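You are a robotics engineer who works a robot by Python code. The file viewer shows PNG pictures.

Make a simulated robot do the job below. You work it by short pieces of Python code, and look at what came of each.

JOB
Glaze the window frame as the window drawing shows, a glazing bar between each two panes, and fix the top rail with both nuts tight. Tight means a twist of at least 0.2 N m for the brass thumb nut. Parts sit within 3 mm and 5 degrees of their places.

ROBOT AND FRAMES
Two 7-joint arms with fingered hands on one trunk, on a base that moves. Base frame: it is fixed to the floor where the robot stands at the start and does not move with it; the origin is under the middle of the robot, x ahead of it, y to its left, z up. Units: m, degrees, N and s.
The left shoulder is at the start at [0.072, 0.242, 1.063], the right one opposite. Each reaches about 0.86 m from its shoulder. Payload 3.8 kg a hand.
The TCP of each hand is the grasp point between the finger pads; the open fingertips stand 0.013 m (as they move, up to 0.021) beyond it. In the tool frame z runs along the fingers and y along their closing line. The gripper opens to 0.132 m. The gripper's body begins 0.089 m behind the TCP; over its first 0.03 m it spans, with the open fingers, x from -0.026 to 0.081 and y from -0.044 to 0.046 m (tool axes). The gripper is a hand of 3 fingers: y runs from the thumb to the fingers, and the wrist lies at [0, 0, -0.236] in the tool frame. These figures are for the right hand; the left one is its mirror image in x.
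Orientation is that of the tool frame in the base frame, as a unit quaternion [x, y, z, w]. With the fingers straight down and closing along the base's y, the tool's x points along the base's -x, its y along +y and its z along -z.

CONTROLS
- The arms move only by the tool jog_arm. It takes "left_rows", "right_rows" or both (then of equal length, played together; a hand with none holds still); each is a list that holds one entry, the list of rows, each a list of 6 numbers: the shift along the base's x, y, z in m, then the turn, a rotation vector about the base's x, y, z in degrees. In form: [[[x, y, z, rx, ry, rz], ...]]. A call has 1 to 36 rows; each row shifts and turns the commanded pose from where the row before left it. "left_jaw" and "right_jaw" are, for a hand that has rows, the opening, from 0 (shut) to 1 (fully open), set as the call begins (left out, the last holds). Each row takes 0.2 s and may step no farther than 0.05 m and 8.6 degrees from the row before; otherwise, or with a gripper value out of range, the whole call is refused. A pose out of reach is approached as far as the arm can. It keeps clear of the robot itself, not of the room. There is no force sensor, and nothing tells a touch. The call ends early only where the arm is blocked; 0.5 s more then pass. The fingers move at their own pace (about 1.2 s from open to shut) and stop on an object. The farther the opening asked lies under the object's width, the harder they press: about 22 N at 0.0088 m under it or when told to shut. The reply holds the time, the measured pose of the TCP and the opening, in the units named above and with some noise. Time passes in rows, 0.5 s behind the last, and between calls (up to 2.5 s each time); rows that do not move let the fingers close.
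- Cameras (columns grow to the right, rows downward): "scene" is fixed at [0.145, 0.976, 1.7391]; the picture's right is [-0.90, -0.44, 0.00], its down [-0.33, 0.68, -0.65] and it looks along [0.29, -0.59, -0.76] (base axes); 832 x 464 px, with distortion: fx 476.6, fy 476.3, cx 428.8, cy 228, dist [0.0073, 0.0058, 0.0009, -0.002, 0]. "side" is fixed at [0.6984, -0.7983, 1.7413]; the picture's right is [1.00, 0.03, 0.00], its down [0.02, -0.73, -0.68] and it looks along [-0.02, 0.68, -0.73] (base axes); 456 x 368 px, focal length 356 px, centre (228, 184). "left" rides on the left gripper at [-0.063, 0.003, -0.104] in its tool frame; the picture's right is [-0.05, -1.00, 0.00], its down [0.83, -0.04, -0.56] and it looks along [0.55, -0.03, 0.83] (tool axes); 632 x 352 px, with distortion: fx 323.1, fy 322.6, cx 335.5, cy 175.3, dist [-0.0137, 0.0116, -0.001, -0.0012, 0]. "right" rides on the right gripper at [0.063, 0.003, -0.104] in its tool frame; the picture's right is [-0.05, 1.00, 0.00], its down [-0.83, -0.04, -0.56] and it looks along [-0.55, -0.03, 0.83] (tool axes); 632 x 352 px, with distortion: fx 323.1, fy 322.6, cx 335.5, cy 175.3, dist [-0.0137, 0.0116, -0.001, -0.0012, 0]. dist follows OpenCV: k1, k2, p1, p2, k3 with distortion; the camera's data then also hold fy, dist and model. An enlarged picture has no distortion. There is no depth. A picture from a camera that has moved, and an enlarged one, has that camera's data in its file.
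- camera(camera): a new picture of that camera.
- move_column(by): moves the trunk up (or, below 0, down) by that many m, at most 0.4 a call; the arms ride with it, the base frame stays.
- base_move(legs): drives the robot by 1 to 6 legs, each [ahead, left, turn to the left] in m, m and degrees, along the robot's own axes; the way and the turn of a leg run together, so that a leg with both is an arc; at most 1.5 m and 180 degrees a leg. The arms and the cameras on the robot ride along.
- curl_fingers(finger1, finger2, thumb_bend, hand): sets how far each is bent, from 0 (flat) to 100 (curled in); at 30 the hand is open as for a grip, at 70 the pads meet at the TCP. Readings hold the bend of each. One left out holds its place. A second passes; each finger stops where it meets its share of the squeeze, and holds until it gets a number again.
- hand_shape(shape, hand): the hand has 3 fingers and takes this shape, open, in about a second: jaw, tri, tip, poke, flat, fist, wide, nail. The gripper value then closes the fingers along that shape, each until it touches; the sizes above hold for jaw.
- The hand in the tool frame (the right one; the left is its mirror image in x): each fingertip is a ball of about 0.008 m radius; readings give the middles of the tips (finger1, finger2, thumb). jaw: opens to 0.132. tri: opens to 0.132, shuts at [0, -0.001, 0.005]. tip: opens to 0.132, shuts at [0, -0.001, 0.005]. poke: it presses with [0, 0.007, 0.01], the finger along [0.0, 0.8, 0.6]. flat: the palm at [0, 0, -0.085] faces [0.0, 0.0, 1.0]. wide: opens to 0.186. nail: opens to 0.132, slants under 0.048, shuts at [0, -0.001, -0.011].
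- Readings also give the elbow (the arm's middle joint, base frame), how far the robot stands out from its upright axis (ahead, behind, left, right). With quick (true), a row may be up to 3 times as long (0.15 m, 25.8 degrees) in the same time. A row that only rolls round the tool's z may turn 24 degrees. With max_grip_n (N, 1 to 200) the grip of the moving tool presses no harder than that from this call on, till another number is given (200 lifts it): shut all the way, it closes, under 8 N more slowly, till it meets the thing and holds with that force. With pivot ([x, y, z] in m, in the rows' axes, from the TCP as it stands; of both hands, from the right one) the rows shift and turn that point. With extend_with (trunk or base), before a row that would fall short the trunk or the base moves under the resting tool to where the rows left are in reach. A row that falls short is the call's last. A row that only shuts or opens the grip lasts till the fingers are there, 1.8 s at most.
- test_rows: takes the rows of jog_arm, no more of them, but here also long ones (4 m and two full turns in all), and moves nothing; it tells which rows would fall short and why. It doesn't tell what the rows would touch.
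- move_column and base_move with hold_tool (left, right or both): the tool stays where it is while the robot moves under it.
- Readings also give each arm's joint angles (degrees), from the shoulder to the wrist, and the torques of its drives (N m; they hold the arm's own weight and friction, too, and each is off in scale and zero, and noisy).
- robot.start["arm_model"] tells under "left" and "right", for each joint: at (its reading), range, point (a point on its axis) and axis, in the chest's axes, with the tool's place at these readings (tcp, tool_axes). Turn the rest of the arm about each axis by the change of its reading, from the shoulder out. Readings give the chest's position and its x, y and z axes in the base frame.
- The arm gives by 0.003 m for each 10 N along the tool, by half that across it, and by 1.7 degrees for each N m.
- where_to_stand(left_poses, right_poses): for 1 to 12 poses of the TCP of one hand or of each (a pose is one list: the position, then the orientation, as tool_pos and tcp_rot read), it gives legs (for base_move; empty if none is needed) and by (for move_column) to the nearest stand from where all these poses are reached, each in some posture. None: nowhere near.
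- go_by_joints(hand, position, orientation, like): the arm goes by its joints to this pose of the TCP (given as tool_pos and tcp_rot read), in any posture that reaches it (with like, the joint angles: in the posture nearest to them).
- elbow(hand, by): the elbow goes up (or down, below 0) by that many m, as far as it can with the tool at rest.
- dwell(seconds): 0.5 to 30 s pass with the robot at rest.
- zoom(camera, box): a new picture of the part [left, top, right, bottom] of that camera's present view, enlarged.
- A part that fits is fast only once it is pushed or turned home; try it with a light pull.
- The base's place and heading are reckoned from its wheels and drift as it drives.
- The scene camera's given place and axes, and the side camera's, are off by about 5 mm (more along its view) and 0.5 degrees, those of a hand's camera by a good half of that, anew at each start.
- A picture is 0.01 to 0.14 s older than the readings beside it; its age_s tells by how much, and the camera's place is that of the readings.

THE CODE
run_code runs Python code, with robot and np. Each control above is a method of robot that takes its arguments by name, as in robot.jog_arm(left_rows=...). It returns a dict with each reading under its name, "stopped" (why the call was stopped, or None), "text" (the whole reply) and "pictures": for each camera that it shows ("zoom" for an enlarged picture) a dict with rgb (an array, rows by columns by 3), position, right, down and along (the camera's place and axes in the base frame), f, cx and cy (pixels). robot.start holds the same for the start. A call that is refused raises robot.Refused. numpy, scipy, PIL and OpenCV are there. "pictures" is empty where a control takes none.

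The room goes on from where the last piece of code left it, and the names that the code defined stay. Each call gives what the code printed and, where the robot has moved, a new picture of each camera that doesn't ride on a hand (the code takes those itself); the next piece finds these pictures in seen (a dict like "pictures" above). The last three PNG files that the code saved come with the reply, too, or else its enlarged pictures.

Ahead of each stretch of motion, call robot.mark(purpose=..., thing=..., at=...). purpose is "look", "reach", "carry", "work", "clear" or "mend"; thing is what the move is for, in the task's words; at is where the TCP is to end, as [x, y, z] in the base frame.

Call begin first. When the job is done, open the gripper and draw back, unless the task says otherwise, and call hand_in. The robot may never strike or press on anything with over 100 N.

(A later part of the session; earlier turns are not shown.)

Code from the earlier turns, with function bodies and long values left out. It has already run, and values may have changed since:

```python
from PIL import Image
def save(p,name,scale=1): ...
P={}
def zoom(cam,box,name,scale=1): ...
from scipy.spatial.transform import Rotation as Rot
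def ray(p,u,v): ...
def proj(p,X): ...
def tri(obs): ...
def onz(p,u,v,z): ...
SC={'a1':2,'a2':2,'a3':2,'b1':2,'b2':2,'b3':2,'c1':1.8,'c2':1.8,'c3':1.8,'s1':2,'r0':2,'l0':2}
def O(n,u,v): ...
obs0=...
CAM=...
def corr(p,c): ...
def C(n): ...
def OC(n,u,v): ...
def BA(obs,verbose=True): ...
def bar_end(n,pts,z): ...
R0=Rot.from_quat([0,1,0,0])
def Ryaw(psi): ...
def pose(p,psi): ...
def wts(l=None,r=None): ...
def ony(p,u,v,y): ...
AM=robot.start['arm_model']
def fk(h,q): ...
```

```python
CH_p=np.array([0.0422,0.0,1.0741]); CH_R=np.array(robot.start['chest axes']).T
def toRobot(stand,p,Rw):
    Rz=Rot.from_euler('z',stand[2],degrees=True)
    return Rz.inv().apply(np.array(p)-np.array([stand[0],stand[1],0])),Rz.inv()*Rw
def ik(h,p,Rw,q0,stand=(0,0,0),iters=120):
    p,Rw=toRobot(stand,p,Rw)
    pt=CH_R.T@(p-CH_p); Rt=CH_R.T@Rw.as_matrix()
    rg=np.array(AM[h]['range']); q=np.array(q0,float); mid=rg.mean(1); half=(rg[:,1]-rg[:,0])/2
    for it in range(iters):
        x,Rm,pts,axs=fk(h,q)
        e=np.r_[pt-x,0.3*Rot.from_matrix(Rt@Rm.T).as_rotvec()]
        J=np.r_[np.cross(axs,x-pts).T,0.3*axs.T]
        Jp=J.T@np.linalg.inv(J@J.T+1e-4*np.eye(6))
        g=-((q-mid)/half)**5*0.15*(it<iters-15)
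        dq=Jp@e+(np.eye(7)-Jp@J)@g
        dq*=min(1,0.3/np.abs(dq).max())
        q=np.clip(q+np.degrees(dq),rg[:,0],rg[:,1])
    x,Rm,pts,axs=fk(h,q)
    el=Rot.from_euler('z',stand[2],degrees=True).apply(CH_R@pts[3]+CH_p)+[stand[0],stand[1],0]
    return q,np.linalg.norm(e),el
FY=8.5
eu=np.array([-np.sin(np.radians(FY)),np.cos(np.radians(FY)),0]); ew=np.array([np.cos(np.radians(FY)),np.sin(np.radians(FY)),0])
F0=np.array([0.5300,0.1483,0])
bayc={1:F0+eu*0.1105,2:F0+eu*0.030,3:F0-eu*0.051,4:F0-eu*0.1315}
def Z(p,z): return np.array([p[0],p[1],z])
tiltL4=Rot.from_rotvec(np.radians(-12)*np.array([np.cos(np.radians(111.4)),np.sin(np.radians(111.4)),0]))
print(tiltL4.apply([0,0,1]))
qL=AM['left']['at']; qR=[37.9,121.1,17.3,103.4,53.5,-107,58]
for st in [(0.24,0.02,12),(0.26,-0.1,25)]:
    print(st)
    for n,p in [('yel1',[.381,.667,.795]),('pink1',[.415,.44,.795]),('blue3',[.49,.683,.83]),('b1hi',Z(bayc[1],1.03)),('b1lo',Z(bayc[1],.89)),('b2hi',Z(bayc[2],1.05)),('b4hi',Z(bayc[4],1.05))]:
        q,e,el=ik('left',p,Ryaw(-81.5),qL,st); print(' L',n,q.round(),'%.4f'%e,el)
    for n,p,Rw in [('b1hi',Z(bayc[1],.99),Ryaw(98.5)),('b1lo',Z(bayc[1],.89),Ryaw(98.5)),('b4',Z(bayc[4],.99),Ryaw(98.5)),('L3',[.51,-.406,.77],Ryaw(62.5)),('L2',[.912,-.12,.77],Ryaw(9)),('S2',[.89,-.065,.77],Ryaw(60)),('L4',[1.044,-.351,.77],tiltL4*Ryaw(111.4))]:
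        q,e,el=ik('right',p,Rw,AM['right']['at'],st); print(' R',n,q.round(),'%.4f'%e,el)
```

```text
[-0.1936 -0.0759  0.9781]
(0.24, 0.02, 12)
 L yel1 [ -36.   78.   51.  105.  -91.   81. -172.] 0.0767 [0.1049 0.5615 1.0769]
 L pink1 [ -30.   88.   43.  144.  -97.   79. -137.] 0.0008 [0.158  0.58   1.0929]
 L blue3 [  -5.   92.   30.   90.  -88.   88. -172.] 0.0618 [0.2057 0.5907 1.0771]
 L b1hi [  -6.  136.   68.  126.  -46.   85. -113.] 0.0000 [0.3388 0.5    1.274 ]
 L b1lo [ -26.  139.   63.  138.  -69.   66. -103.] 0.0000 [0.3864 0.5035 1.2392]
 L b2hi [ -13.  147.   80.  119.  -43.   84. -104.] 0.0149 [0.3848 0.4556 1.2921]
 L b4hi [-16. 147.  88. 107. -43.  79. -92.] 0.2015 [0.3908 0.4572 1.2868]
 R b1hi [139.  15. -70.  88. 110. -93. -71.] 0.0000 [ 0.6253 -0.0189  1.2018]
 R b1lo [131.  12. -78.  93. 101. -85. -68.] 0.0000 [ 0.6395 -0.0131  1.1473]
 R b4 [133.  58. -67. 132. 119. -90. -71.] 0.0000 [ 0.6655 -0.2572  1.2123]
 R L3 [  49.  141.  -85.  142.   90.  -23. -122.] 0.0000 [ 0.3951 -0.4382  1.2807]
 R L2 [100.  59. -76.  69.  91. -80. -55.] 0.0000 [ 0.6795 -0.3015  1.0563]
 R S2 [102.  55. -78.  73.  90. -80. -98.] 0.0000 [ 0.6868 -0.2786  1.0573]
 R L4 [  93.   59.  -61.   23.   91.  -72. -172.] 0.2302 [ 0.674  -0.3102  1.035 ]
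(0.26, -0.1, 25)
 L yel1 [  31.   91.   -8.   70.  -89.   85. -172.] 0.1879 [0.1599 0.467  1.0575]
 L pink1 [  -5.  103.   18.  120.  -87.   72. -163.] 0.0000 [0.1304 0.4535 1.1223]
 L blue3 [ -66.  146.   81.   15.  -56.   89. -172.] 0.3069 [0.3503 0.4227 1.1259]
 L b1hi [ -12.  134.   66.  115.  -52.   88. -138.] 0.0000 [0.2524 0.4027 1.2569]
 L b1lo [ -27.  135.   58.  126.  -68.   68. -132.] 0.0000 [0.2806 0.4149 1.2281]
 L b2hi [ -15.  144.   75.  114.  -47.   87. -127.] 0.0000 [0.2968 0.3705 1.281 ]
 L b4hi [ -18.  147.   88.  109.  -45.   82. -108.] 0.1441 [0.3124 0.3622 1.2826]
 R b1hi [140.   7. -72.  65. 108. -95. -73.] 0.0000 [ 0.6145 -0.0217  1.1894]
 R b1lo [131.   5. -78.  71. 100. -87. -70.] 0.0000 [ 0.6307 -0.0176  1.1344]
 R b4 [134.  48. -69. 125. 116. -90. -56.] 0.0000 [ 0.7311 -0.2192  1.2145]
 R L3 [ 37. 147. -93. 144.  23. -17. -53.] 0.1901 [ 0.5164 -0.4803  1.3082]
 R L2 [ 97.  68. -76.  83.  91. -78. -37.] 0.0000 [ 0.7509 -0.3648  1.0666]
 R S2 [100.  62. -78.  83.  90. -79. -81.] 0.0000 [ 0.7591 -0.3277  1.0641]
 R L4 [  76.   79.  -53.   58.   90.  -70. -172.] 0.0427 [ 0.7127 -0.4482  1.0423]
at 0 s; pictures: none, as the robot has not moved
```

```python
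def bestik(h,p,Rw,st):
    s=1 if h=='left' else -1
    best=None; rg=np.array(AM[h]['range'])
    for q0 in ([120,55,70*s,100,-100*s,85*s,0],[40,80,30*s,110,-90*s,75*s,0],[120,55,70*s,100,-100*s,85*s,100],[120,55,70*s,100,-100*s,85*s,-100]):
        q,e,el=ik(h,p,Rw,q0,st,iters=70)
        m=np.minimum(q-rg[:,0],rg[:,1]-q).min()
        sc=(e<0.002)*1000+m-e*1000
        if best is None or sc>best[0]: best=(sc,q,e,el,m)
    return best[1:]
def evalstand(st):
    print(st)
    for n,p in [('yel1',[.381,.667,.795]),('pink1',[.415,.44,.795]),('pink1up',[.415,.44,.9]),('blue3',[.49,.683,.83]),('b1hi',Z(bayc[1],1.03)),('b1lo',Z(bayc[1],.89)),('b2hi',Z(bayc[2],1.05)),('b4hi',Z(bayc[4],1.05))]:
        q,e,el,m=bestik('left',p,Ryaw(98.5),st); print(' L',n,q.round(),'%.4f m%.0f'%(e,m),el.round(2))
    for n,p,Rw in [('b1hi',Z(bayc[1],.99),Ryaw(98.5)),('b1lo',Z(bayc[1],.89),Ryaw(98.5)),('b4',Z(bayc[4],.99),Ryaw(98.5)),('L3',[.51,-.406,.77],Ryaw(62.5)),('L2',[.912,-.12,.77],Ryaw(9)),('S2',[.89,-.065,.77],Ryaw(60)),('L4',[1.044,-.351,.77],tiltL4*Ryaw(111.4)),('L4b',[1.044,-.351,.77],tiltL4*Ryaw(-68.6))]:
        q,e,el,m=bestik('right',p,Rw,st); print(' R',n,q.round(),'%.4f m%.0f'%(e,m),el.round(2))
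for st in [(0.24,0.02,12),(0.25,-0.08,22),(0.25,-0.17,28)]: evalstand(st)
```

```text
(0.24, 0.02, 12)
 L yel1 [-32.  77.  50. 105. -93.  84.  -7.] 0.0000 m31 [0.1  0.56 1.06]
 L pink1 [-28.  88.  41. 144. -97.  80.  43.] 0.0014 m0 [0.16 0.58 1.09]
 L pink1up [-31.  87.  70. 143. -76.  95.  42.] 0.0000 m1 [0.15 0.58 1.1 ]
 L blue3 [-17.  97.  34.  90. -82.  81.  -4.] 0.0000 m34 [0.21 0.59 1.11]
 L b1hi [  0. 137.  61. 126. -44.  82.  64.] 0.0000 m10 [0.33 0.49 1.29]
 L b1lo [-24. 139.  61. 138. -68.  65.  76.] 0.0000 m6 [0.39 0.5  1.24]
 L b2hi [140.  66. -67. 127. -52.  95.  93.] 0.0000 m17 [0.48 0.47 1.24]
 L b4hi [146.  36. -71. 107. -57.  91. 103.] 0.0000 m24 [0.55 0.32 1.26]
 R b1hi [139.  15. -70.  88. 110. -93. -71.] 0.0000 m22 [ 0.63 -0.02  1.2 ]
 R b1lo [131.  12. -78.  93. 101. -85. -68.] 0.0000 m30 [ 0.64 -0.01  1.15]
 R b4 [132.  58. -66. 132. 119. -90. -70.] 0.0000 m12 [ 0.67 -0.26  1.21]
 R L3 [  43.  142.  -82.  142.   91.  -20. -122.] 0.0000 m2 [ 0.41 -0.43  1.29]
 R L2 [100.  59. -77.  69.  92. -80. -55.] 0.0000 m35 [ 0.68 -0.3   1.06]
 R S2 [102.  55. -79.  73.  91. -80. -98.] 0.0000 m35 [ 0.69 -0.28  1.06]
 R L4 [ 99.  50. -70.   2. 100. -73. 142.] 0.0305 m0 [ 0.69 -0.26  1.04]
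 R L4b [ 95.  58. -68.  20.  97. -72. -28.] 0.0305 m18 [ 0.68 -0.3   1.04]
(0.25, -0.08, 22)
 L yel1 [ 11. 102.  -4.  76. -74.  73. -25.] 0.0000 m42 [0.16 0.48 1.11]
 L pink1 [-13.  98.  27. 124. -90.  75.  22.] 0.0000 m20 [0.13 0.48 1.11]
 L pink1up [-22.  97.  56. 123. -79.  92.  20.] 0.0000 m21 [0.12 0.47 1.12]
 L blue3 [ 75.  90. -52.  59. -83.  86. -25.] 0.0000 m29 [0.26 0.5  1.09]
 L b1hi [129.  87. -68. 126. -59. 100.  59.] 0.0000 m15 [0.31 0.47 1.2 ]
 L b1lo [102.  84. -62. 136. -79.  89.  63.] 0.0000 m8 [0.32 0.48 1.13]
 L b2hi [137.  73. -70. 124. -55.  98.  72.] 0.0000 m17 [0.37 0.43 1.23]
 L b4hi [144.  44. -70. 113. -56.  92.  90.] 0.0000 m23 [0.48 0.31 1.26]
 R b1hi [140.   8. -72.  68. 108. -95. -74.] 0.0000 m20 [ 0.61 -0.02  1.19]
 R b1lo [131.   6. -78.  74. 100. -87. -71.] 0.0000 m28 [ 0.63 -0.02  1.14]
 R b4 [134.  49. -69. 125. 116. -90. -60.] 0.0000 m19 [ 0.72 -0.23  1.21]
 R L3 [ 32. 147. -84. 144.  31. -14. -56.] 0.1561 m0 [ 0.5  -0.46  1.31]
 R L2 [ 99.  65. -78.  79.  92. -78. -41.] 0.0000 m37 [ 0.73 -0.35  1.07]
 R S2 [102.  59. -79.  79.  91. -79. -85.] 0.0000 m36 [ 0.74 -0.32  1.06]
 R L4 [ 91.  75. -76.  47. 103. -65. 172.] 0.0016 m0 [ 0.71 -0.41  1.06]
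 R L4b [ 86.  74. -64.  47.  95. -69.  -7.] 0.0000 m45 [ 0.71 -0.41  1.05]
(0.25, -0.17, 28)
 L yel1 [ 78.  80. -53.  33. -87.  85. -49.] 0.0000 m30 [0.24 0.4  1.05]
 L pink1 [ 41. 100. -26. 106. -85.  76.   5.] 0.0000 m38 [0.13 0.39 1.1 ]
 L pink1up [ 16. 117.   4. 103. -67.  76.  -1.] 0.0000 m30 [0.13 0.36 1.19]
 L blue3 [  94.   67.  -42.   19. -112.   94.  -49.] 0.0433 m17 [0.33 0.38 1.07]
 L b1hi [129.  87. -74. 114. -64. 101.  39.] 0.0000 m14 [0.25 0.38 1.2 ]
 L b1lo [100.  86. -63. 123. -81.  90.  42.] 0.0000 m21 [0.25 0.4  1.12]
 L b2hi [136.  78. -75. 116. -59. 100.  52.] 0.0000 m15 [0.3  0.36 1.22]
 L b4hi [142.  53. -72. 114. -57.  94.  75.] 0.0000 m21 [0.41 0.28 1.25]
 R b1hi [ 142.   -7.  -70.   32.  102. -100.  -89.] 0.0000 m15 [ 0.53 -0.04  1.17]
 R b1lo [131.  -6. -76.  43.  98. -91. -83.] 0.0000 m17 [ 0.56 -0.04  1.12]
 R b4 [135.  42. -72. 112. 114. -91. -59.] 0.0000 m24 [ 0.72 -0.23  1.21]
 R L3 [ 35. 147. -79. 144.  31. -24. -43.] 0.2731 m0 [ 0.54 -0.53  1.31]
 R L2 [100.  62. -78.  76.  92. -79. -34.] 0.0000 m36 [ 0.76 -0.37  1.06]
 R S2 [103.  55. -79.  74.  91. -80. -80.] 0.0000 m35 [ 0.76 -0.33  1.06]
 R L4 [  81.   79.  -61.   60.   91.  -68. -172.] 0.0018 m0 [ 0.73 -0.48  1.05]
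 R L4b [ 84.  80. -67.  60.  94. -66.   8.] 0.0000 m49 [ 0.73 -0.48  1.06]
at 0 s; pictures: none, as the robot has not moved
```

```python
ST={k:robot.start[k] for k in robot.start if k!='pictures'}
def cur(h): return np.array(ST[h+'_tool_pos']),Rot.from_quat(ST[h+'_tcp_rot'])
def chain_rows(p,Rw,poses):
    rows=[]
    for p2,R2 in poses:
        p2=np.array(p2,float)
        rows.append([float(a) for a in np.r_[p2-p,np.degrees((R2*Rw.inv()).as_rotvec())]]); p,Rw=p2,R2
    return rows
def emul(h,st,poses,pre=[]):
    ps=pre+[toRobot(st,p,Rw) for p,Rw in poses]
    rows=chain_rows(*cur(h),ps)
    print(h,robot.test_rows(**{h+'_rows':[rows]})['text'])
S=(0.25,-0.08,22)
Y=Ryaw(98.5)
emul('left',S,[(Z(bayc[1],1.0),Y),(Z(bayc[1],.89),Y),(Z(bayc[1],1.0),Y),([.49,.683,.93],Y),([.49,.683,.83],Y),([.49,.683,.95],Y),(Z(bayc[1],1.05),Y),(Z(bayc[4],1.06),Y),(Z(bayc[4],.96),Y),(Z(bayc[3],1.0),Y),(Z(bayc[3],.89),Y)],pre=[([.381,.667,.9],Y),([.381,.667,.795],Y),([.381,.667,1.0],Y)])
emul('right',S,[(Z(bayc[4],1.0),Y),(Z(bayc[1],1.0),Y),(Z(bayc[1],.89),Y),(Z(bayc[1],1.0),Y),([.6,0,1.0],Ryaw(60)),([1.02,-.351,.87],tiltL4*Ryaw(-68.6)),([1.044,-.351,.77],tiltL4*Ryaw(-68.6))],pre=[([.51,-.406,.9],Ryaw(62.5)),([.51,-.406,.77],Ryaw(62.5)),([.51,-.406,.95],Ryaw(62.5))])
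```

```text
left left hand would fall short: row 11, 12, 13, 14 (row 11: the arm would meet the other arm; short by 0.161 m and 0.0 degrees; another posture of the arm reaches the last pose; with extend_with the robot looks for a place from which the rows are in reach)
left fingertips at the last pose, as now bent (base frame): [[0.264, 0.086, 0.884], [0.259, 0.062, 0.884], [0.406, 0.039, 0.885]]
right every row is in reach
right fingertips at the last pose, as now bent (base frame): [[0.708, -0.538, 0.781], [0.708, -0.562, 0.781], [0.562, -0.549, 0.751]]
at 0 s; pictures: scene, side
```

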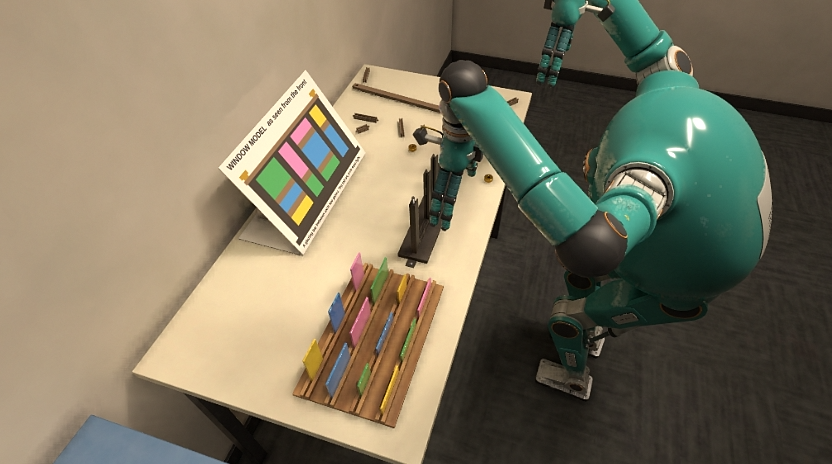

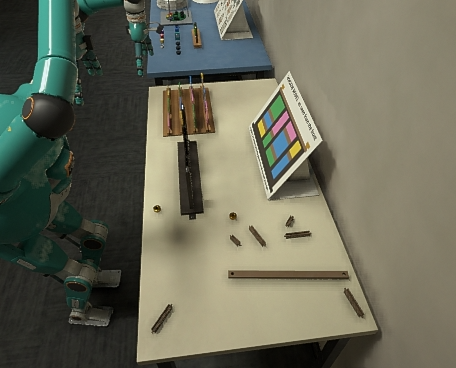

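```python
for n in ['r0','a1','a2','a3','d1']: print(n,P[n]['position'],P[n]['along'],P[n]['right'])
r=robot.camera(camera='left'); print(r['text']); print(r.keys())
print('rail top',tri([OC('c1',1236,324),OC('b2',185,620)]),tri([OC('c1',1263,330),OC('b2',185,620)]),tri([OC('c2',900,767),OC('b2',188,176)]),tri([OC('c2',927,773),OC('b2',177,178)]))
```

```text
r0 [0.2373 0.0476 1.318 ] [ 0.5533 -0.0277 -0.8325] [0.0526 0.9987 0.0017]
a1 [0.2373 0.0476 1.318 ] [ 0.5533 -0.0277 -0.8325] [0.0526 0.9987 0.0017]
a2 [0.2373 0.0476 1.318 ] [ 0.5533 -0.0277 -0.8325] [0.0526 0.9987 0.0017]
a3 [0.2373 0.0476 1.318 ] [ 0.5533 -0.0277 -0.8325] [0.0526 0.9987 0.0017]
d1 [0.2373 0.0476 1.318 ] [ 0.5533 -0.0277 -0.8325] [0.0526 0.9987 0.0017]
taken
dict_keys(['stopped', 'text', 'taken', 'pictures'])
rail top (array([0.4181, 0.3794, 0.7787]), array([0.0035, 0.0035])) (array([0.4145, 0.3786, 0.7781]), array([0.0001, 0.0001])) (array([0.3683, 0.7265, 0.7782]), array([0.0006, 0.0006])) (array([0.3619, 0.7248, 0.7777]), array([0.0004, 0.0004]))
at 0 s; pictures: none, as the robot has not moved
```

```python
from scipy.spatial.transform import Slerp
CMD={'left':(np.array([0.3727,0.3871,1.1005]),R0),'right':(np.array([0.3006,0.0459,1.2149]),R0)}
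def upd(r):
    for k in r:
        if k not in('pictures','text'): ST[k]=r[k]
def yawof(Rw):
    y=Rw.apply([0,1,0]); return np.degrees(np.arctan2(-y[0],y[1]))
def status(hs=('left','right')):
    for h in hs:
        p,Rw=cur(h); pc,Rc=CMD[h]
        print(h,'pos',p,'err mm',((p-pc)*1000).round(1),'yaw %.1f'%yawof(Rw),'roterr',np.degrees((Rw*Rc.inv()).as_rotvec()).round(2),'open',ST[h+'_opening'],'q',np.round(ST[h+'_joint angles']),'elb',np.round(ST[h+'_elbow'],2))
    print('t',ST['time'],'stopped',ST['stopped'],'chest',ST['chest position'])
def path(h,wps,v=0.04,w=8.0,blend=0.03,ease=True):
    """dense path through waypoints (p,R) with rounded corners; returns (dense poses, cumulative cost in rows)"""
    pts=[CMD[h]]+[(np.array(p,float),Rw) for p,Rw in wps]
    D=[pts[0]]
    for (a,Ra),(b,Rb) in zip(pts[:-1],pts[1:]):
        rv=(Rb*Ra.inv()).as_rotvec(); n=max(2,int(np.ceil(max(np.linalg.norm(b-a)/0.002,np.degrees(np.linalg.norm(rv))/0.4))))
        for s in np.linspace(0,1,n+1)[1:]: D.append((a+(b-a)*s,Rot.from_rotvec(rv*s)*Ra))
    X=np.array([d[0] for d in D]); Rs=Rot.concatenate([d[1] for d in D])
    k=int(blend/0.002)
    if k>0 and len(pts)>2:
        X2=X.copy()
        for i in range(len(X)):
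            m=min(k,i,len(X)-1-i); X2[i]=X[i-m:i+m+1].mean(0)
        X=X2
    dc=np.maximum(np.linalg.norm(np.diff(X,axis=0),axis=1)/v,np.degrees((Rs[1:]*Rs[:-1].inv()).magnitude())/w)
    return X,Rs,np.r_[0,np.cumsum(dc+1e-9)]
def sample(pth,n):
    X,Rs,c=pth
    if n>=4:
        vel=np.ones(n); vel[0]=0.55; vel[-1]=0.45
    else: vel=np.ones(n)
    s=np.cumsum(vel)/vel.sum()*c[-1]; s[-1]=c[-1]; s=np.minimum(s,c[-1])
    return list(zip(np.stack([np.interp(s,c,X[:,i]) for i in range(3)],1),Slerp(c,Rs)(s)))
def nrows(pth):
    n=int(np.ceil(pth[2][-1]-1e-6)); n=max(n,1)
    return n+1 if n>=3 else n
def go(left=None,right=None,lj=None,rj=None,v=0.04,w=8.0,blend=0.03,test=True,hold=0,quiet=False,**kw):
    W={h:x for h,x in(('left',left),('right',right)) if x is not None}
    pth={h:path(h,x,v,w,blend) for h,x in W.items() if len(x)}
    n=max([nrows(p) for p in pth.values()]+[0])
    rows={};ends={}
    for h in W:
        if h in pth:
            m=n if nrows(pth[h])>0.5*n else nrows(pth[h])
            ps=sample(pth[h],m); rows[h]=chain_rows(*CMD[h],ps)+[[0.]*6]*(n-m+hold); ends[h]=ps[-1]
        else: rows[h]=[[0.]*6]*max(1,n+hold); ends[h]=CMD[h]
    N=len(next(iter(rows.values())))
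    if test and n>0:
        t=robot.test_rows(**{h+'_rows':[x[:36]] for h,x in rows.items()})['text']
        if 'fall short' in t or 'every row is in reach' not in t:
            print('TEST:',t); raise RuntimeError('not moved')
    if test=='only': print('ok',N); return
    for i in range(0,N,36):
        a={h+'_rows':[x[i:i+36]] for h,x in rows.items()}
        if lj is not None: a['left_jaw']=float(lj)
        if rj is not None: a['right_jaw']=float(rj)
        r=robot.jog_arm(**a,**kw); upd(r)
        if r['stopped']: 
            print(r['text']); 
            for h in W: CMD[h]=cur(h)
            raise RuntimeError('stopped: '+str(r['stopped']))
    for h in W: CMD[h]=ends[h]
    if not quiet: status(tuple(W))
    return r
def mark(purpose,thing,at): robot.mark(purpose=purpose,thing=thing,at=[round(float(a),4) for a in at])
def snap(cam,name,box=None,scale=2,sv=True):
    p=robot.camera(camera=cam)['pictures'][cam] if box is None else robot.zoom(camera=cam,box=[int(b) for b in box])['pictures']['zoom']
    P[name]=p; CAM[name]=cam; SC[name]=scale; STAND[name]=CURSTAND
    if sv: save(p,name+'.png',scale)
    return p
STAND={}; CURSTAND=0
Y=Ryaw(98.5)
mark('reach','yellow pane and glazing bar',[.381,.667,.86])
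r=go(left=[([.381,.64,.95],Y),([.381,.667,.86],Y)],right=[([.5,-.37,.95],Ryaw(62.5)),([.51,-.4064,.84],Ryaw(62.5))],lj=0.2,rj=0.27)
print(r['text'])
snap('left','h1');snap('right','h2')
```

```text
left pos [0.3818 0.6663 0.8573] err mm [ 0.8 -0.7 -2.7] yaw 98.6 roterr [-0.1   0.24  0.1 ] open 0.0268 q [ 50. 115. -52.  76. -59.  71. -12.] elb [0.13 0.54 1.18]
right pos [ 0.5122 -0.407   0.8406] err mm [ 2.2 -0.6  0.6] yaw 62.4 roterr [ 0.06 -0.1  -0.08] open 0.035 q [  93.   91.  -70.   96.   97.  -82. -124.] elb [ 0.24 -0.52  1.12]
t 4.3 stopped None chest [0.041, 0.0002, 1.0758]
time: 4.3
left_tool_pos: [0.3818, 0.6663, 0.8573]
left_tcp_rot: [0.758, -0.652, -0.001, 0.002]
left_opening: 0.0268
left_shape: jaw
left_bend: [62.0, 62.0, 62.0]
left_fingertips: [[-0.0125, 0.0219, 0.0049], [0.0117, 0.0213, 0.0048], [0.0001, -0.0215, 0.004]]
left_joint angles: [50.5, 115.3, -52.5, 75.7, -59.2, 70.9, -12.4]
left_joint torques: [5.4, 16.48, 5.42, -2.17, -0.08, -0.06, -0.2]
left_elbow: [0.127, 0.5408, 1.1791]
right_tool_pos: [0.5122, -0.407, 0.8406]
right_tcp_rot: [-0.518, 0.855, 0.0, 0.001]
right_opening: 0.035
right_shape: jaw
right_bend: [59.0, 59.0, 59.0]
right_fingertips: [[0.0116, 0.0252, 0.0047], [-0.0115, 0.0251, 0.0057], [-0.0001, -0.0264, 0.004]]
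right_joint angles: [92.8, 90.9, -69.9, 96.4, 97.3, -81.5, -124.5]
right_joint torques: [8.43, 6.59, 6.63, -0.82, -0.06, -0.07, -0.04]
right_elbow: [0.2366, -0.5201, 1.1169]
left joints allow a turn about the tool's z of: [160.0, -180.0]
right joints allow a turn about the tool's z of: [290.0, -40.0]
trunk travel left (down, up): [-0.375, 0.107]
robot x, y, heading: [-0.0005, 0.0015, -0.3]
stands out: [0.575, 0.28, 0.754, 0.591]
chest position: [0.041, 0.0002, 1.0758]
chest axes: [[0.8941, 0.0, -0.4479], [0.0, 1.0, 0.0], [0.4479, 0.0, 0.8941]]
at 4 s; pictures: scene, side, h1.png, h2.png
```

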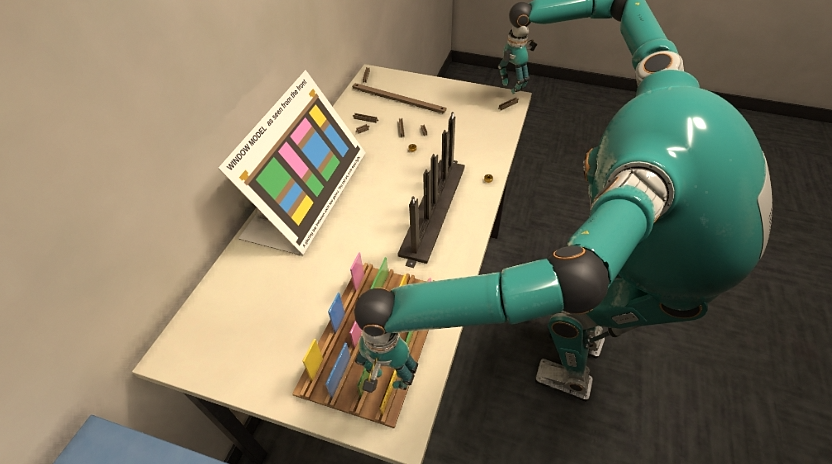

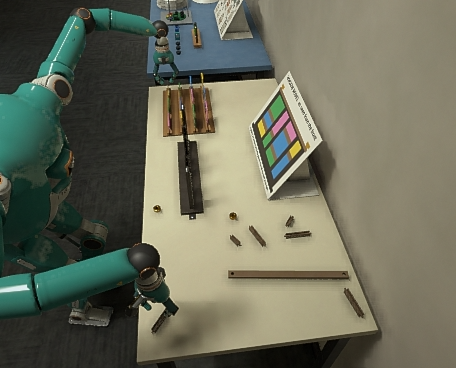

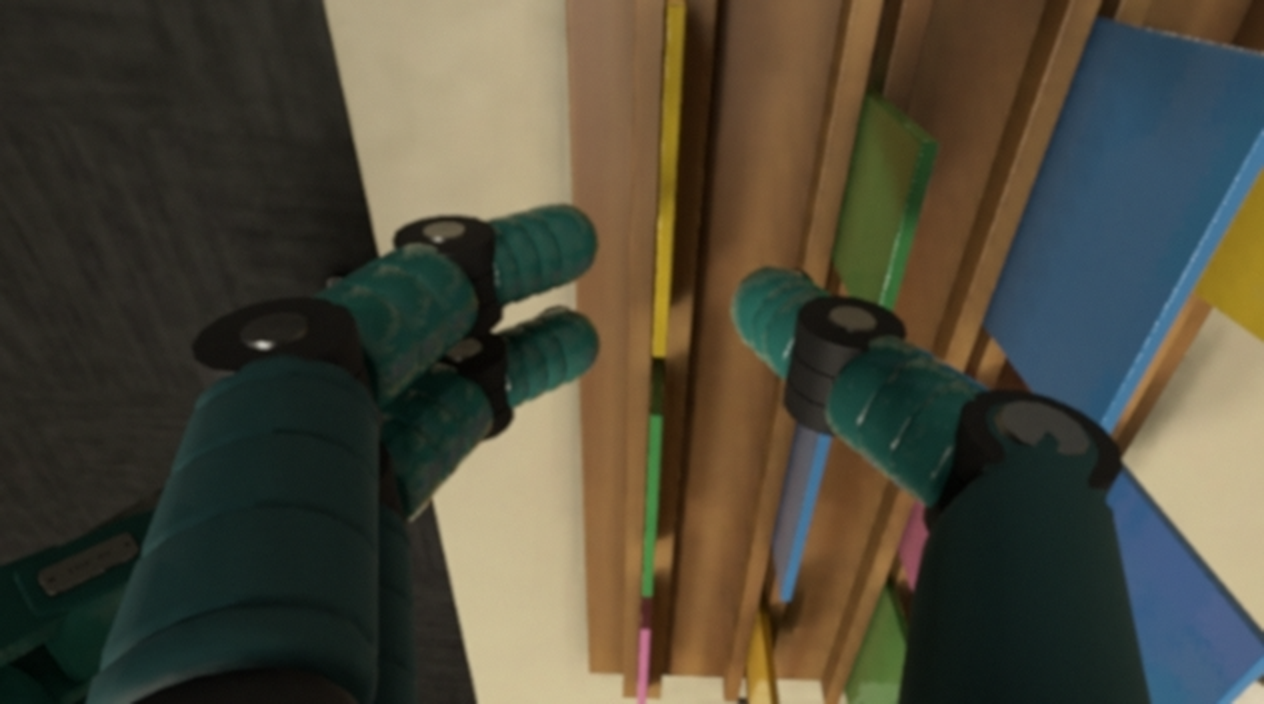

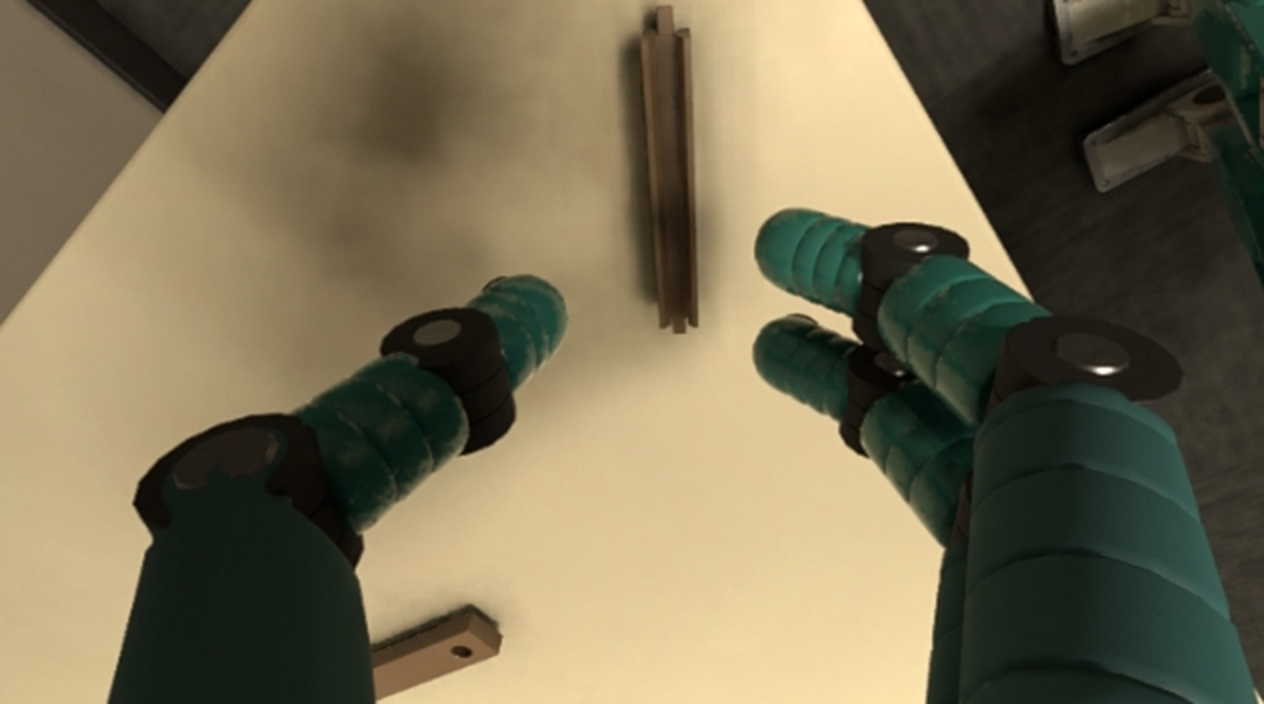

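```python
snap('left','h3',[240,0,560,190],2);snap('right','h4',[200,0,520,178],2); snap('scene','h5',[400,105,490,200],1.8)
```

```text
at 4 s; pictures: h3.png, h4.png, h5.png
```

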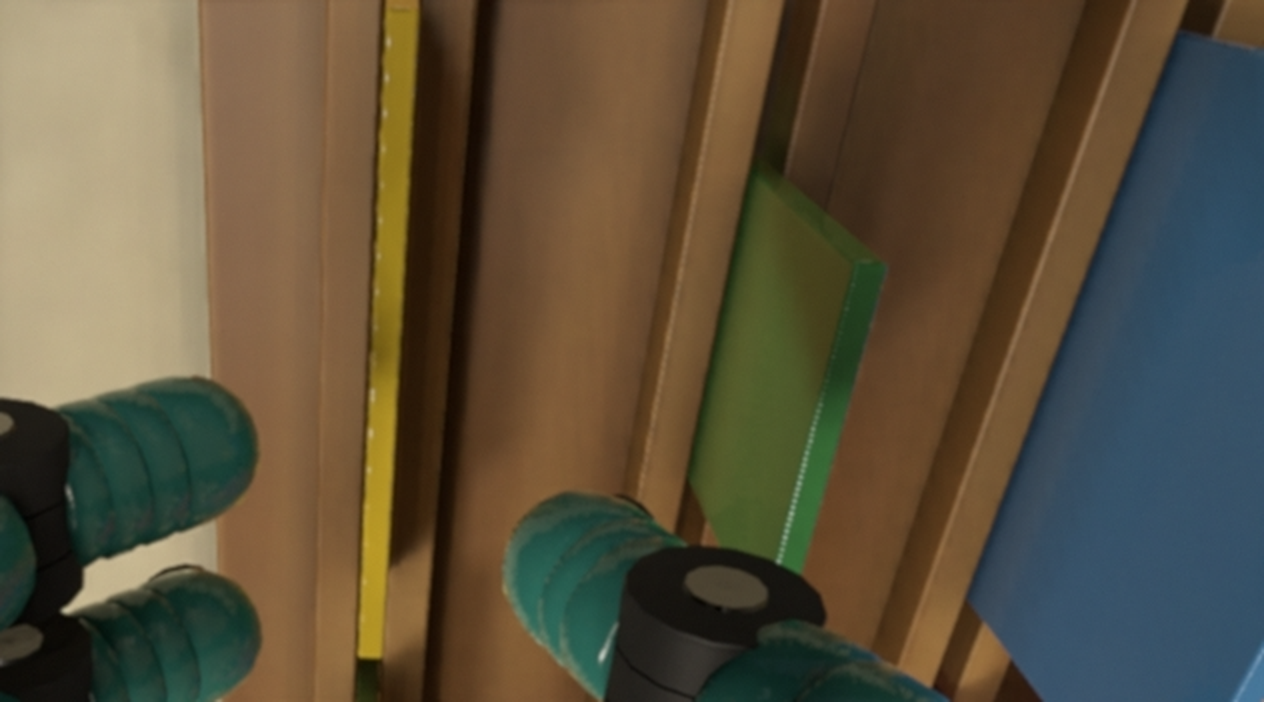

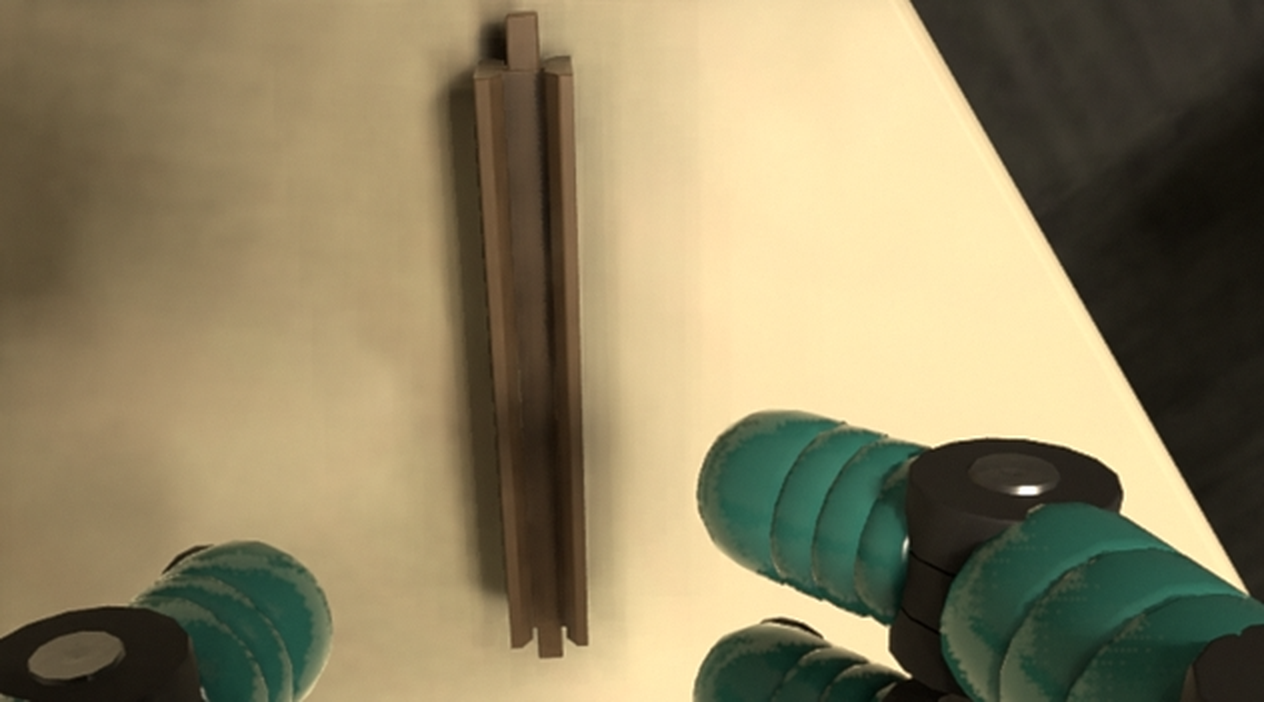

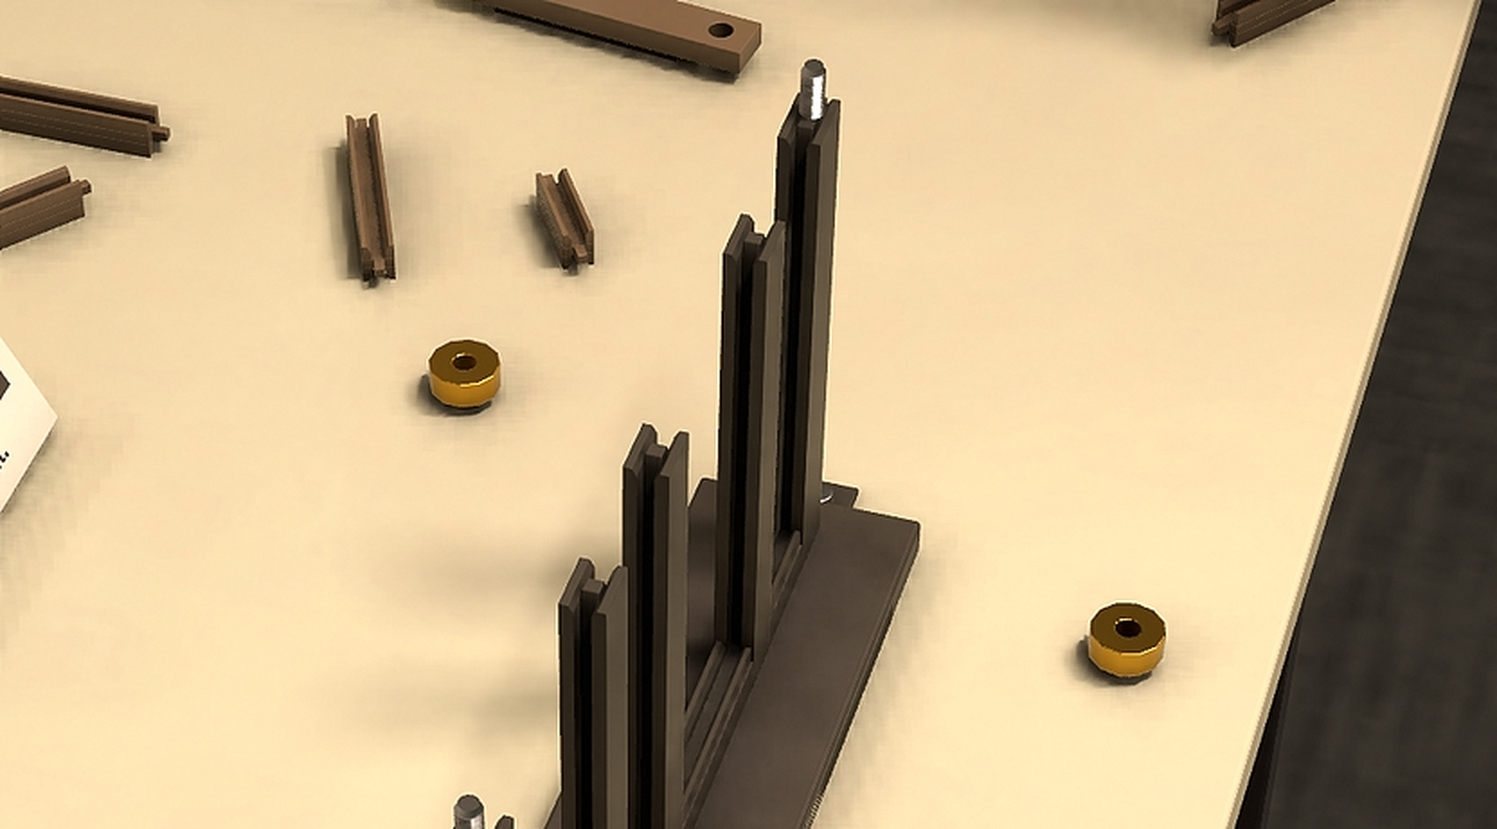

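```python
snap('left','h6',[240,174,560,352],2);snap('scene','h7',[440,50,560,120],1.8); snap('side','h8',[125,270,205,340],2.5)
```

```text
at 4 s; pictures: h6.png, h7.png, h8.png
```

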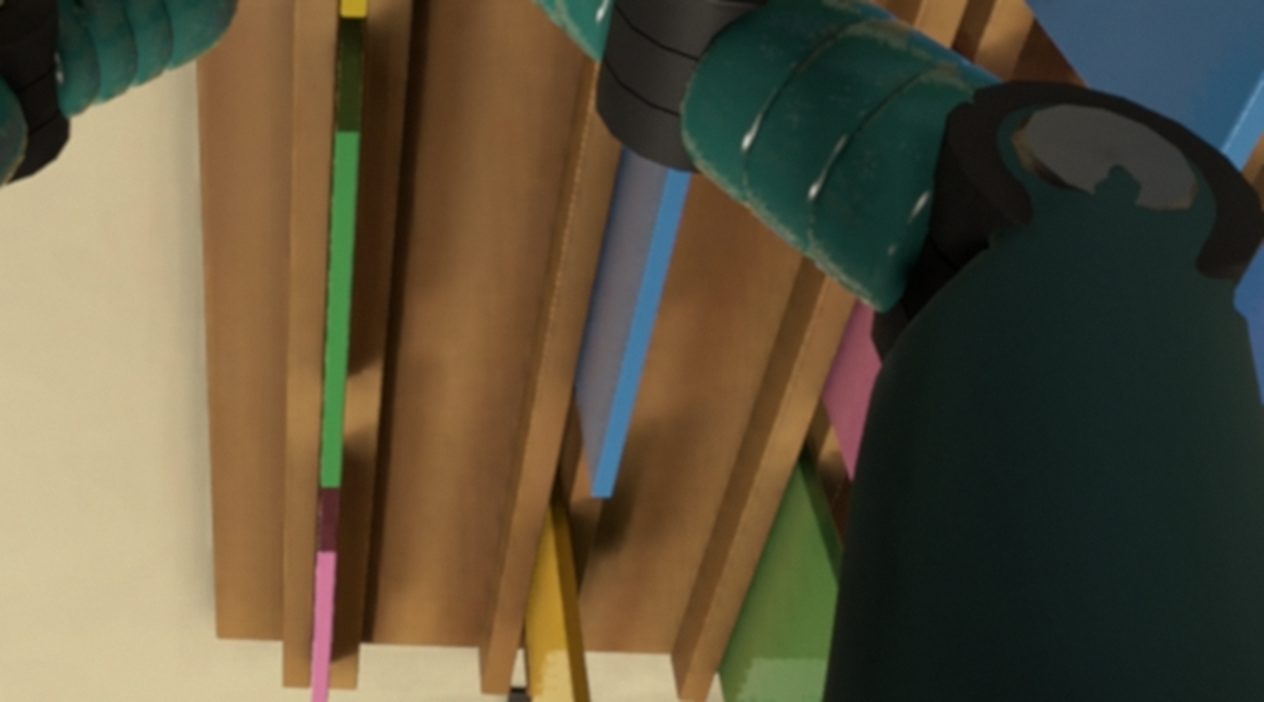

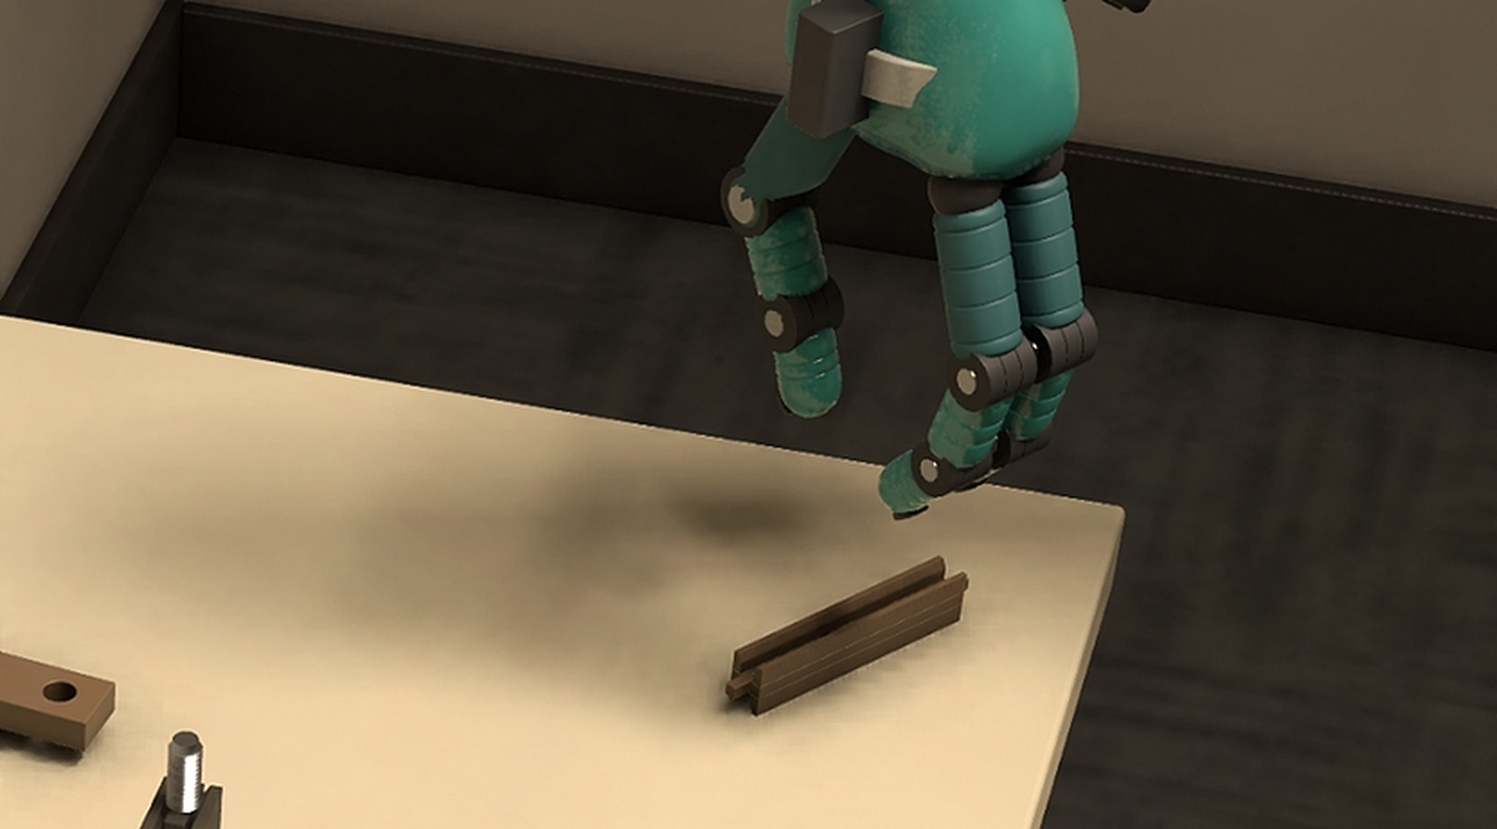

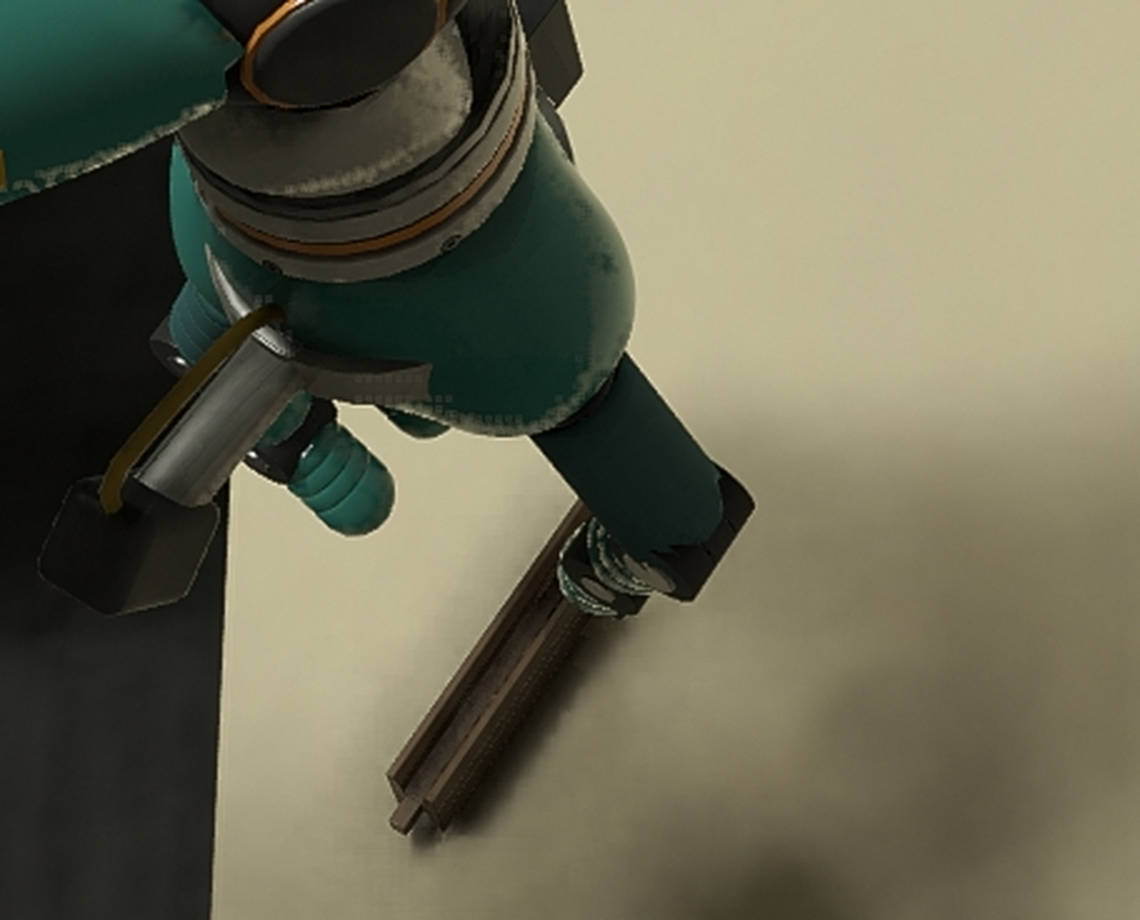

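```python
def add(k,*o): obs0.setdefault(k,[]).extend(o)
add('yel1_l',('h3',402,10)); add('yel1_r',('h3',370,658),('h6',353,15)); add('green2_l',('h3',870,263))
add('green1_l',('h6',347,132)); add('green1_r',('h6',331,487)); add('pink1_l',('h6',326,551)); add('blue2_r',('h6',602,496)); add('rackRF',('h6',217,638))
del obs0['yelsT2'],obs0['yelT2'],obs0['pinkT1'],obs0['pinkT2'],obs0['card']
add('yel1_l',('l0',80,17))
add('L3a',('h4',483,80),('h7',941,557),('h8',427,800)); add('L3b',('h4',566,75),('h7',965,573),('h8',390,776))
add('L3c',('h4',517,648),('h7',736,653)); add('L3d',('h4',583,645),('h7',760,672))
add('railnear',('h2',461,652),('h7',59,691),('h5',721,30),('d1',32,135))
add('studR',('h5',814,67),('h7',185,741),('d1',764,185)); add('studL',('h5',468,803))
add('p4',('h5',755,238),('d1',1085,74)); add('p3',('h5',656,450)); add('p2',('h5',594,586))
add('nutA',('h5',1128,627)); add('nutB',('h5',464,362)); add('tabNR',('h7',1123,508),('f1',471,901),('r0',82,239))
PT=BA(obs0)
```

```text
scene [ 4.6887  2.1688 -2.9378] [-0.1459 -0.0444  0.1966]
side [ 0.9578 -2.7924  4.9221] [-0.3624  0.1646 -0.0643]
left [-0.1614  0.9451 -1.7183] [0.0198 0.0654 0.0215]
right [ 3.4644 -0.5409  2.0223] [-0.2267 -0.2165 -0.3239]
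nutA [ 0.4352 -0.0215  0.7737] [0.6541 0.1536 0.1854 0.5303]
nutB [ 0.7004 -0.0463  0.7746] [0.4065 0.2282 0.2373 0.4444 0.0889]
studL [0.5055 0.3154 0.9677] [0.1447 0.2182 0.277 ]
studR [ 0.5554 -0.0135  0.9683] [0.1281 0.0965 0.2297 0.0285 0.3501]
screwL [0.5003 0.3506 0.7633] [0.1685 0.1685]
screwR [ 0.5609 -0.0486  0.7641] [0.2037 0.2037]
baseLF [0.4631 0.3312 0.7716] [0.7666 0.7262 0.3553]
baseLB [0.5413 0.3438 0.7713] [0.4863 0.4863]
baseRF [ 0.5207 -0.0407  0.772 ] [0.3863 0.3863]
railfar [ 1.0357 -0.2598  0.7756] [0.6272 0.3872 0.8339]
railnear [ 0.7017 -0.2676  0.7755] [0.2644 0.7339 0.5458 0.3505 0.4141 0.35  ]
rackRF [0.3957 0.3777 0.7645] [0.3346 0.7848 0.7622 0.0248]
rackLF [0.3429 0.7227 0.7647] [0.56   0.0123 0.5722]
rackLB [0.5648 0.7572 0.7643] [0.2453 0.2453]
tabFR [ 1.1008 -0.4175  0.7579] [0.0754 0.0351 0.0954]
p2 [0.5211 0.2103 0.9508] [0.2721 0.4472 0.1566 0.1299]
p3 [0.5303 0.1511 0.9504] [0.0312 0.3037 0.1805 0.2172]
p4 [0.5455 0.0503 0.9506] [0.1113 0.2573 0.0634 0.1008]
S1a [ 0.7189 -0.1615  0.7751] [0.5458 0.5458]
S1b [ 0.7257 -0.155   0.7752] [0.1699 0.1699]
L1a [ 0.798  -0.1606  0.7755] [0.6294 0.4142 0.2533]
L1b [ 0.8065 -0.1546  0.7755] [0.5844 0.3809 0.24  ]
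pink4_r [0.582 0.442 0.867] [0.5231 0.5231]
pink4_l [0.5754 0.4908 0.8664] [0.2941 0.2941]
blue4_r [0.5649 0.5556 0.8672] [0.3737 0.3737]
blue4_l [0.5576 0.6041 0.8666] [0.0477 0.0477]
yel4_r [0.5475 0.6694 0.8674] [0.2541 0.2541]
yel4_l [0.5402 0.7183 0.8663] [0.0058 0.0058]
green3_r [0.531  0.4131 0.8431] [0.3806 0.3806]
green3_l [0.5174 0.5036 0.8426] [0.2171 0.2171]
pink3_r [0.514  0.5263 0.8429] [0.2348 0.2348]
pink3_l [0.5001 0.6171 0.8426] [0.1116 0.1116]
blue3_r [0.4967 0.64   0.8426] [0.1177 0.1177]
blue3_l [0.4828 0.7303 0.8424] [0.161 0.161]
yel2_r [0.4734 0.4258 0.8266] [0.1929 0.1929]
yel2_l [0.4662 0.4745 0.8252] [0.0475 0.0475]
blue2_r [0.4595 0.5186 0.806 ] [0.2792 0.2453 0.0751]
blue2_l [0.4458 0.6088 0.8054] [0.1642 0.1642]
green2_r [0.4389 0.6528 0.8264] [0.1263 0.1263]
green2_l [0.4315 0.7017 0.8248] [0.1268 0.2139 0.0883]
pink1_r [0.4226 0.3965 0.8062] [0.0505 0.0505]
pink1_l [0.4087 0.4868 0.8048] [0.1334 0.0565 0.1145]
green1_r [0.4055 0.5099 0.8056] [0.0608 0.0475 0.0445]
green1_l [0.3914 0.6002 0.8046] [0.0717 0.0925 0.0246]
yel1_r [0.3878 0.6235 0.8057] [0.117  0.03   0.1565 0.0494]
yel1_l [0.3738 0.714  0.8047] [0.1717 0.2287 0.139  0.4917]
L3a [ 0.4959 -0.4417  0.7748] [0.074  0.2967 0.2273]
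L3b [ 0.4872 -0.4371  0.7747] [0.1791 0.0432 0.1533]
L3c [ 0.5337 -0.3705  0.7746] [0.0663 0.0663]
L3d [ 0.5245 -0.3656  0.7741] [0.0712 0.0712]
tabNR [ 0.4616 -0.5161  0.7568] [0.2216 0.1583 0.2734]
at 4 s; pictures: none, as the robot has not moved
```

```python
from PIL import ImageDraw
def overlay(n,out,segs=(),balls=(),pts=(),gain=1.0,crop=None,up=1):
    p=C(n); s=SC[n]*up
    a=np.clip(255*(np.asarray(p['rgb']).astype(float)/255)**(1/gain),0,255).astype(np.uint8)
    im=Image.fromarray(a); im=im.resize((int(im.width*s),int(im.height*s)),Image.LANCZOS); d=ImageDraw.Draw(im)
    for sg in segs:
        A,B=sg[0],sg[1]; col=sg[2] if len(sg)>2 else (255,0,0)
        L=np.linspace(0,1,8)[:,None]*(np.array(B)-np.array(A))+np.array(A)
        if ((L-p['position'])@p['along']).min()<0.01: continue
        d.line([tuple(x) for x in proj(p,L)*s],fill=col,width=1)
    for c,rad in balls:
        v=c-p['position']; v/=np.linalg.norm(v); a1=np.cross(v,[0.3,0.5,0.1]); a1/=np.linalg.norm(a1); a2=np.cross(v,a1)
        t=np.linspace(0,2*np.pi,40)[:,None]; d.line([tuple(x) for x in proj(p,c+rad*(np.cos(t)*a1+np.sin(t)*a2))*s],fill=(255,255,0),width=1)
    for X in pts:
        u,v=proj(p,X)[0]*s; d.line([(u-5,v),(u+5,v)],fill=(255,0,255)); d.line([(u,v-5),(u,v+5)],fill=(255,0,255))
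    if crop: im=im.crop(crop)
    im.save(out)
def tips(h):
    p,Rw=cur(h); return [(p+Rw.apply(t),0.008) for t in ST[h+'_fingertips']]
overlay('h3','o1.png',balls=tips('left')); overlay('h4','o2.png',balls=tips('right'))
```

```text
at 4 s; pictures: o1.png, o2.png
```

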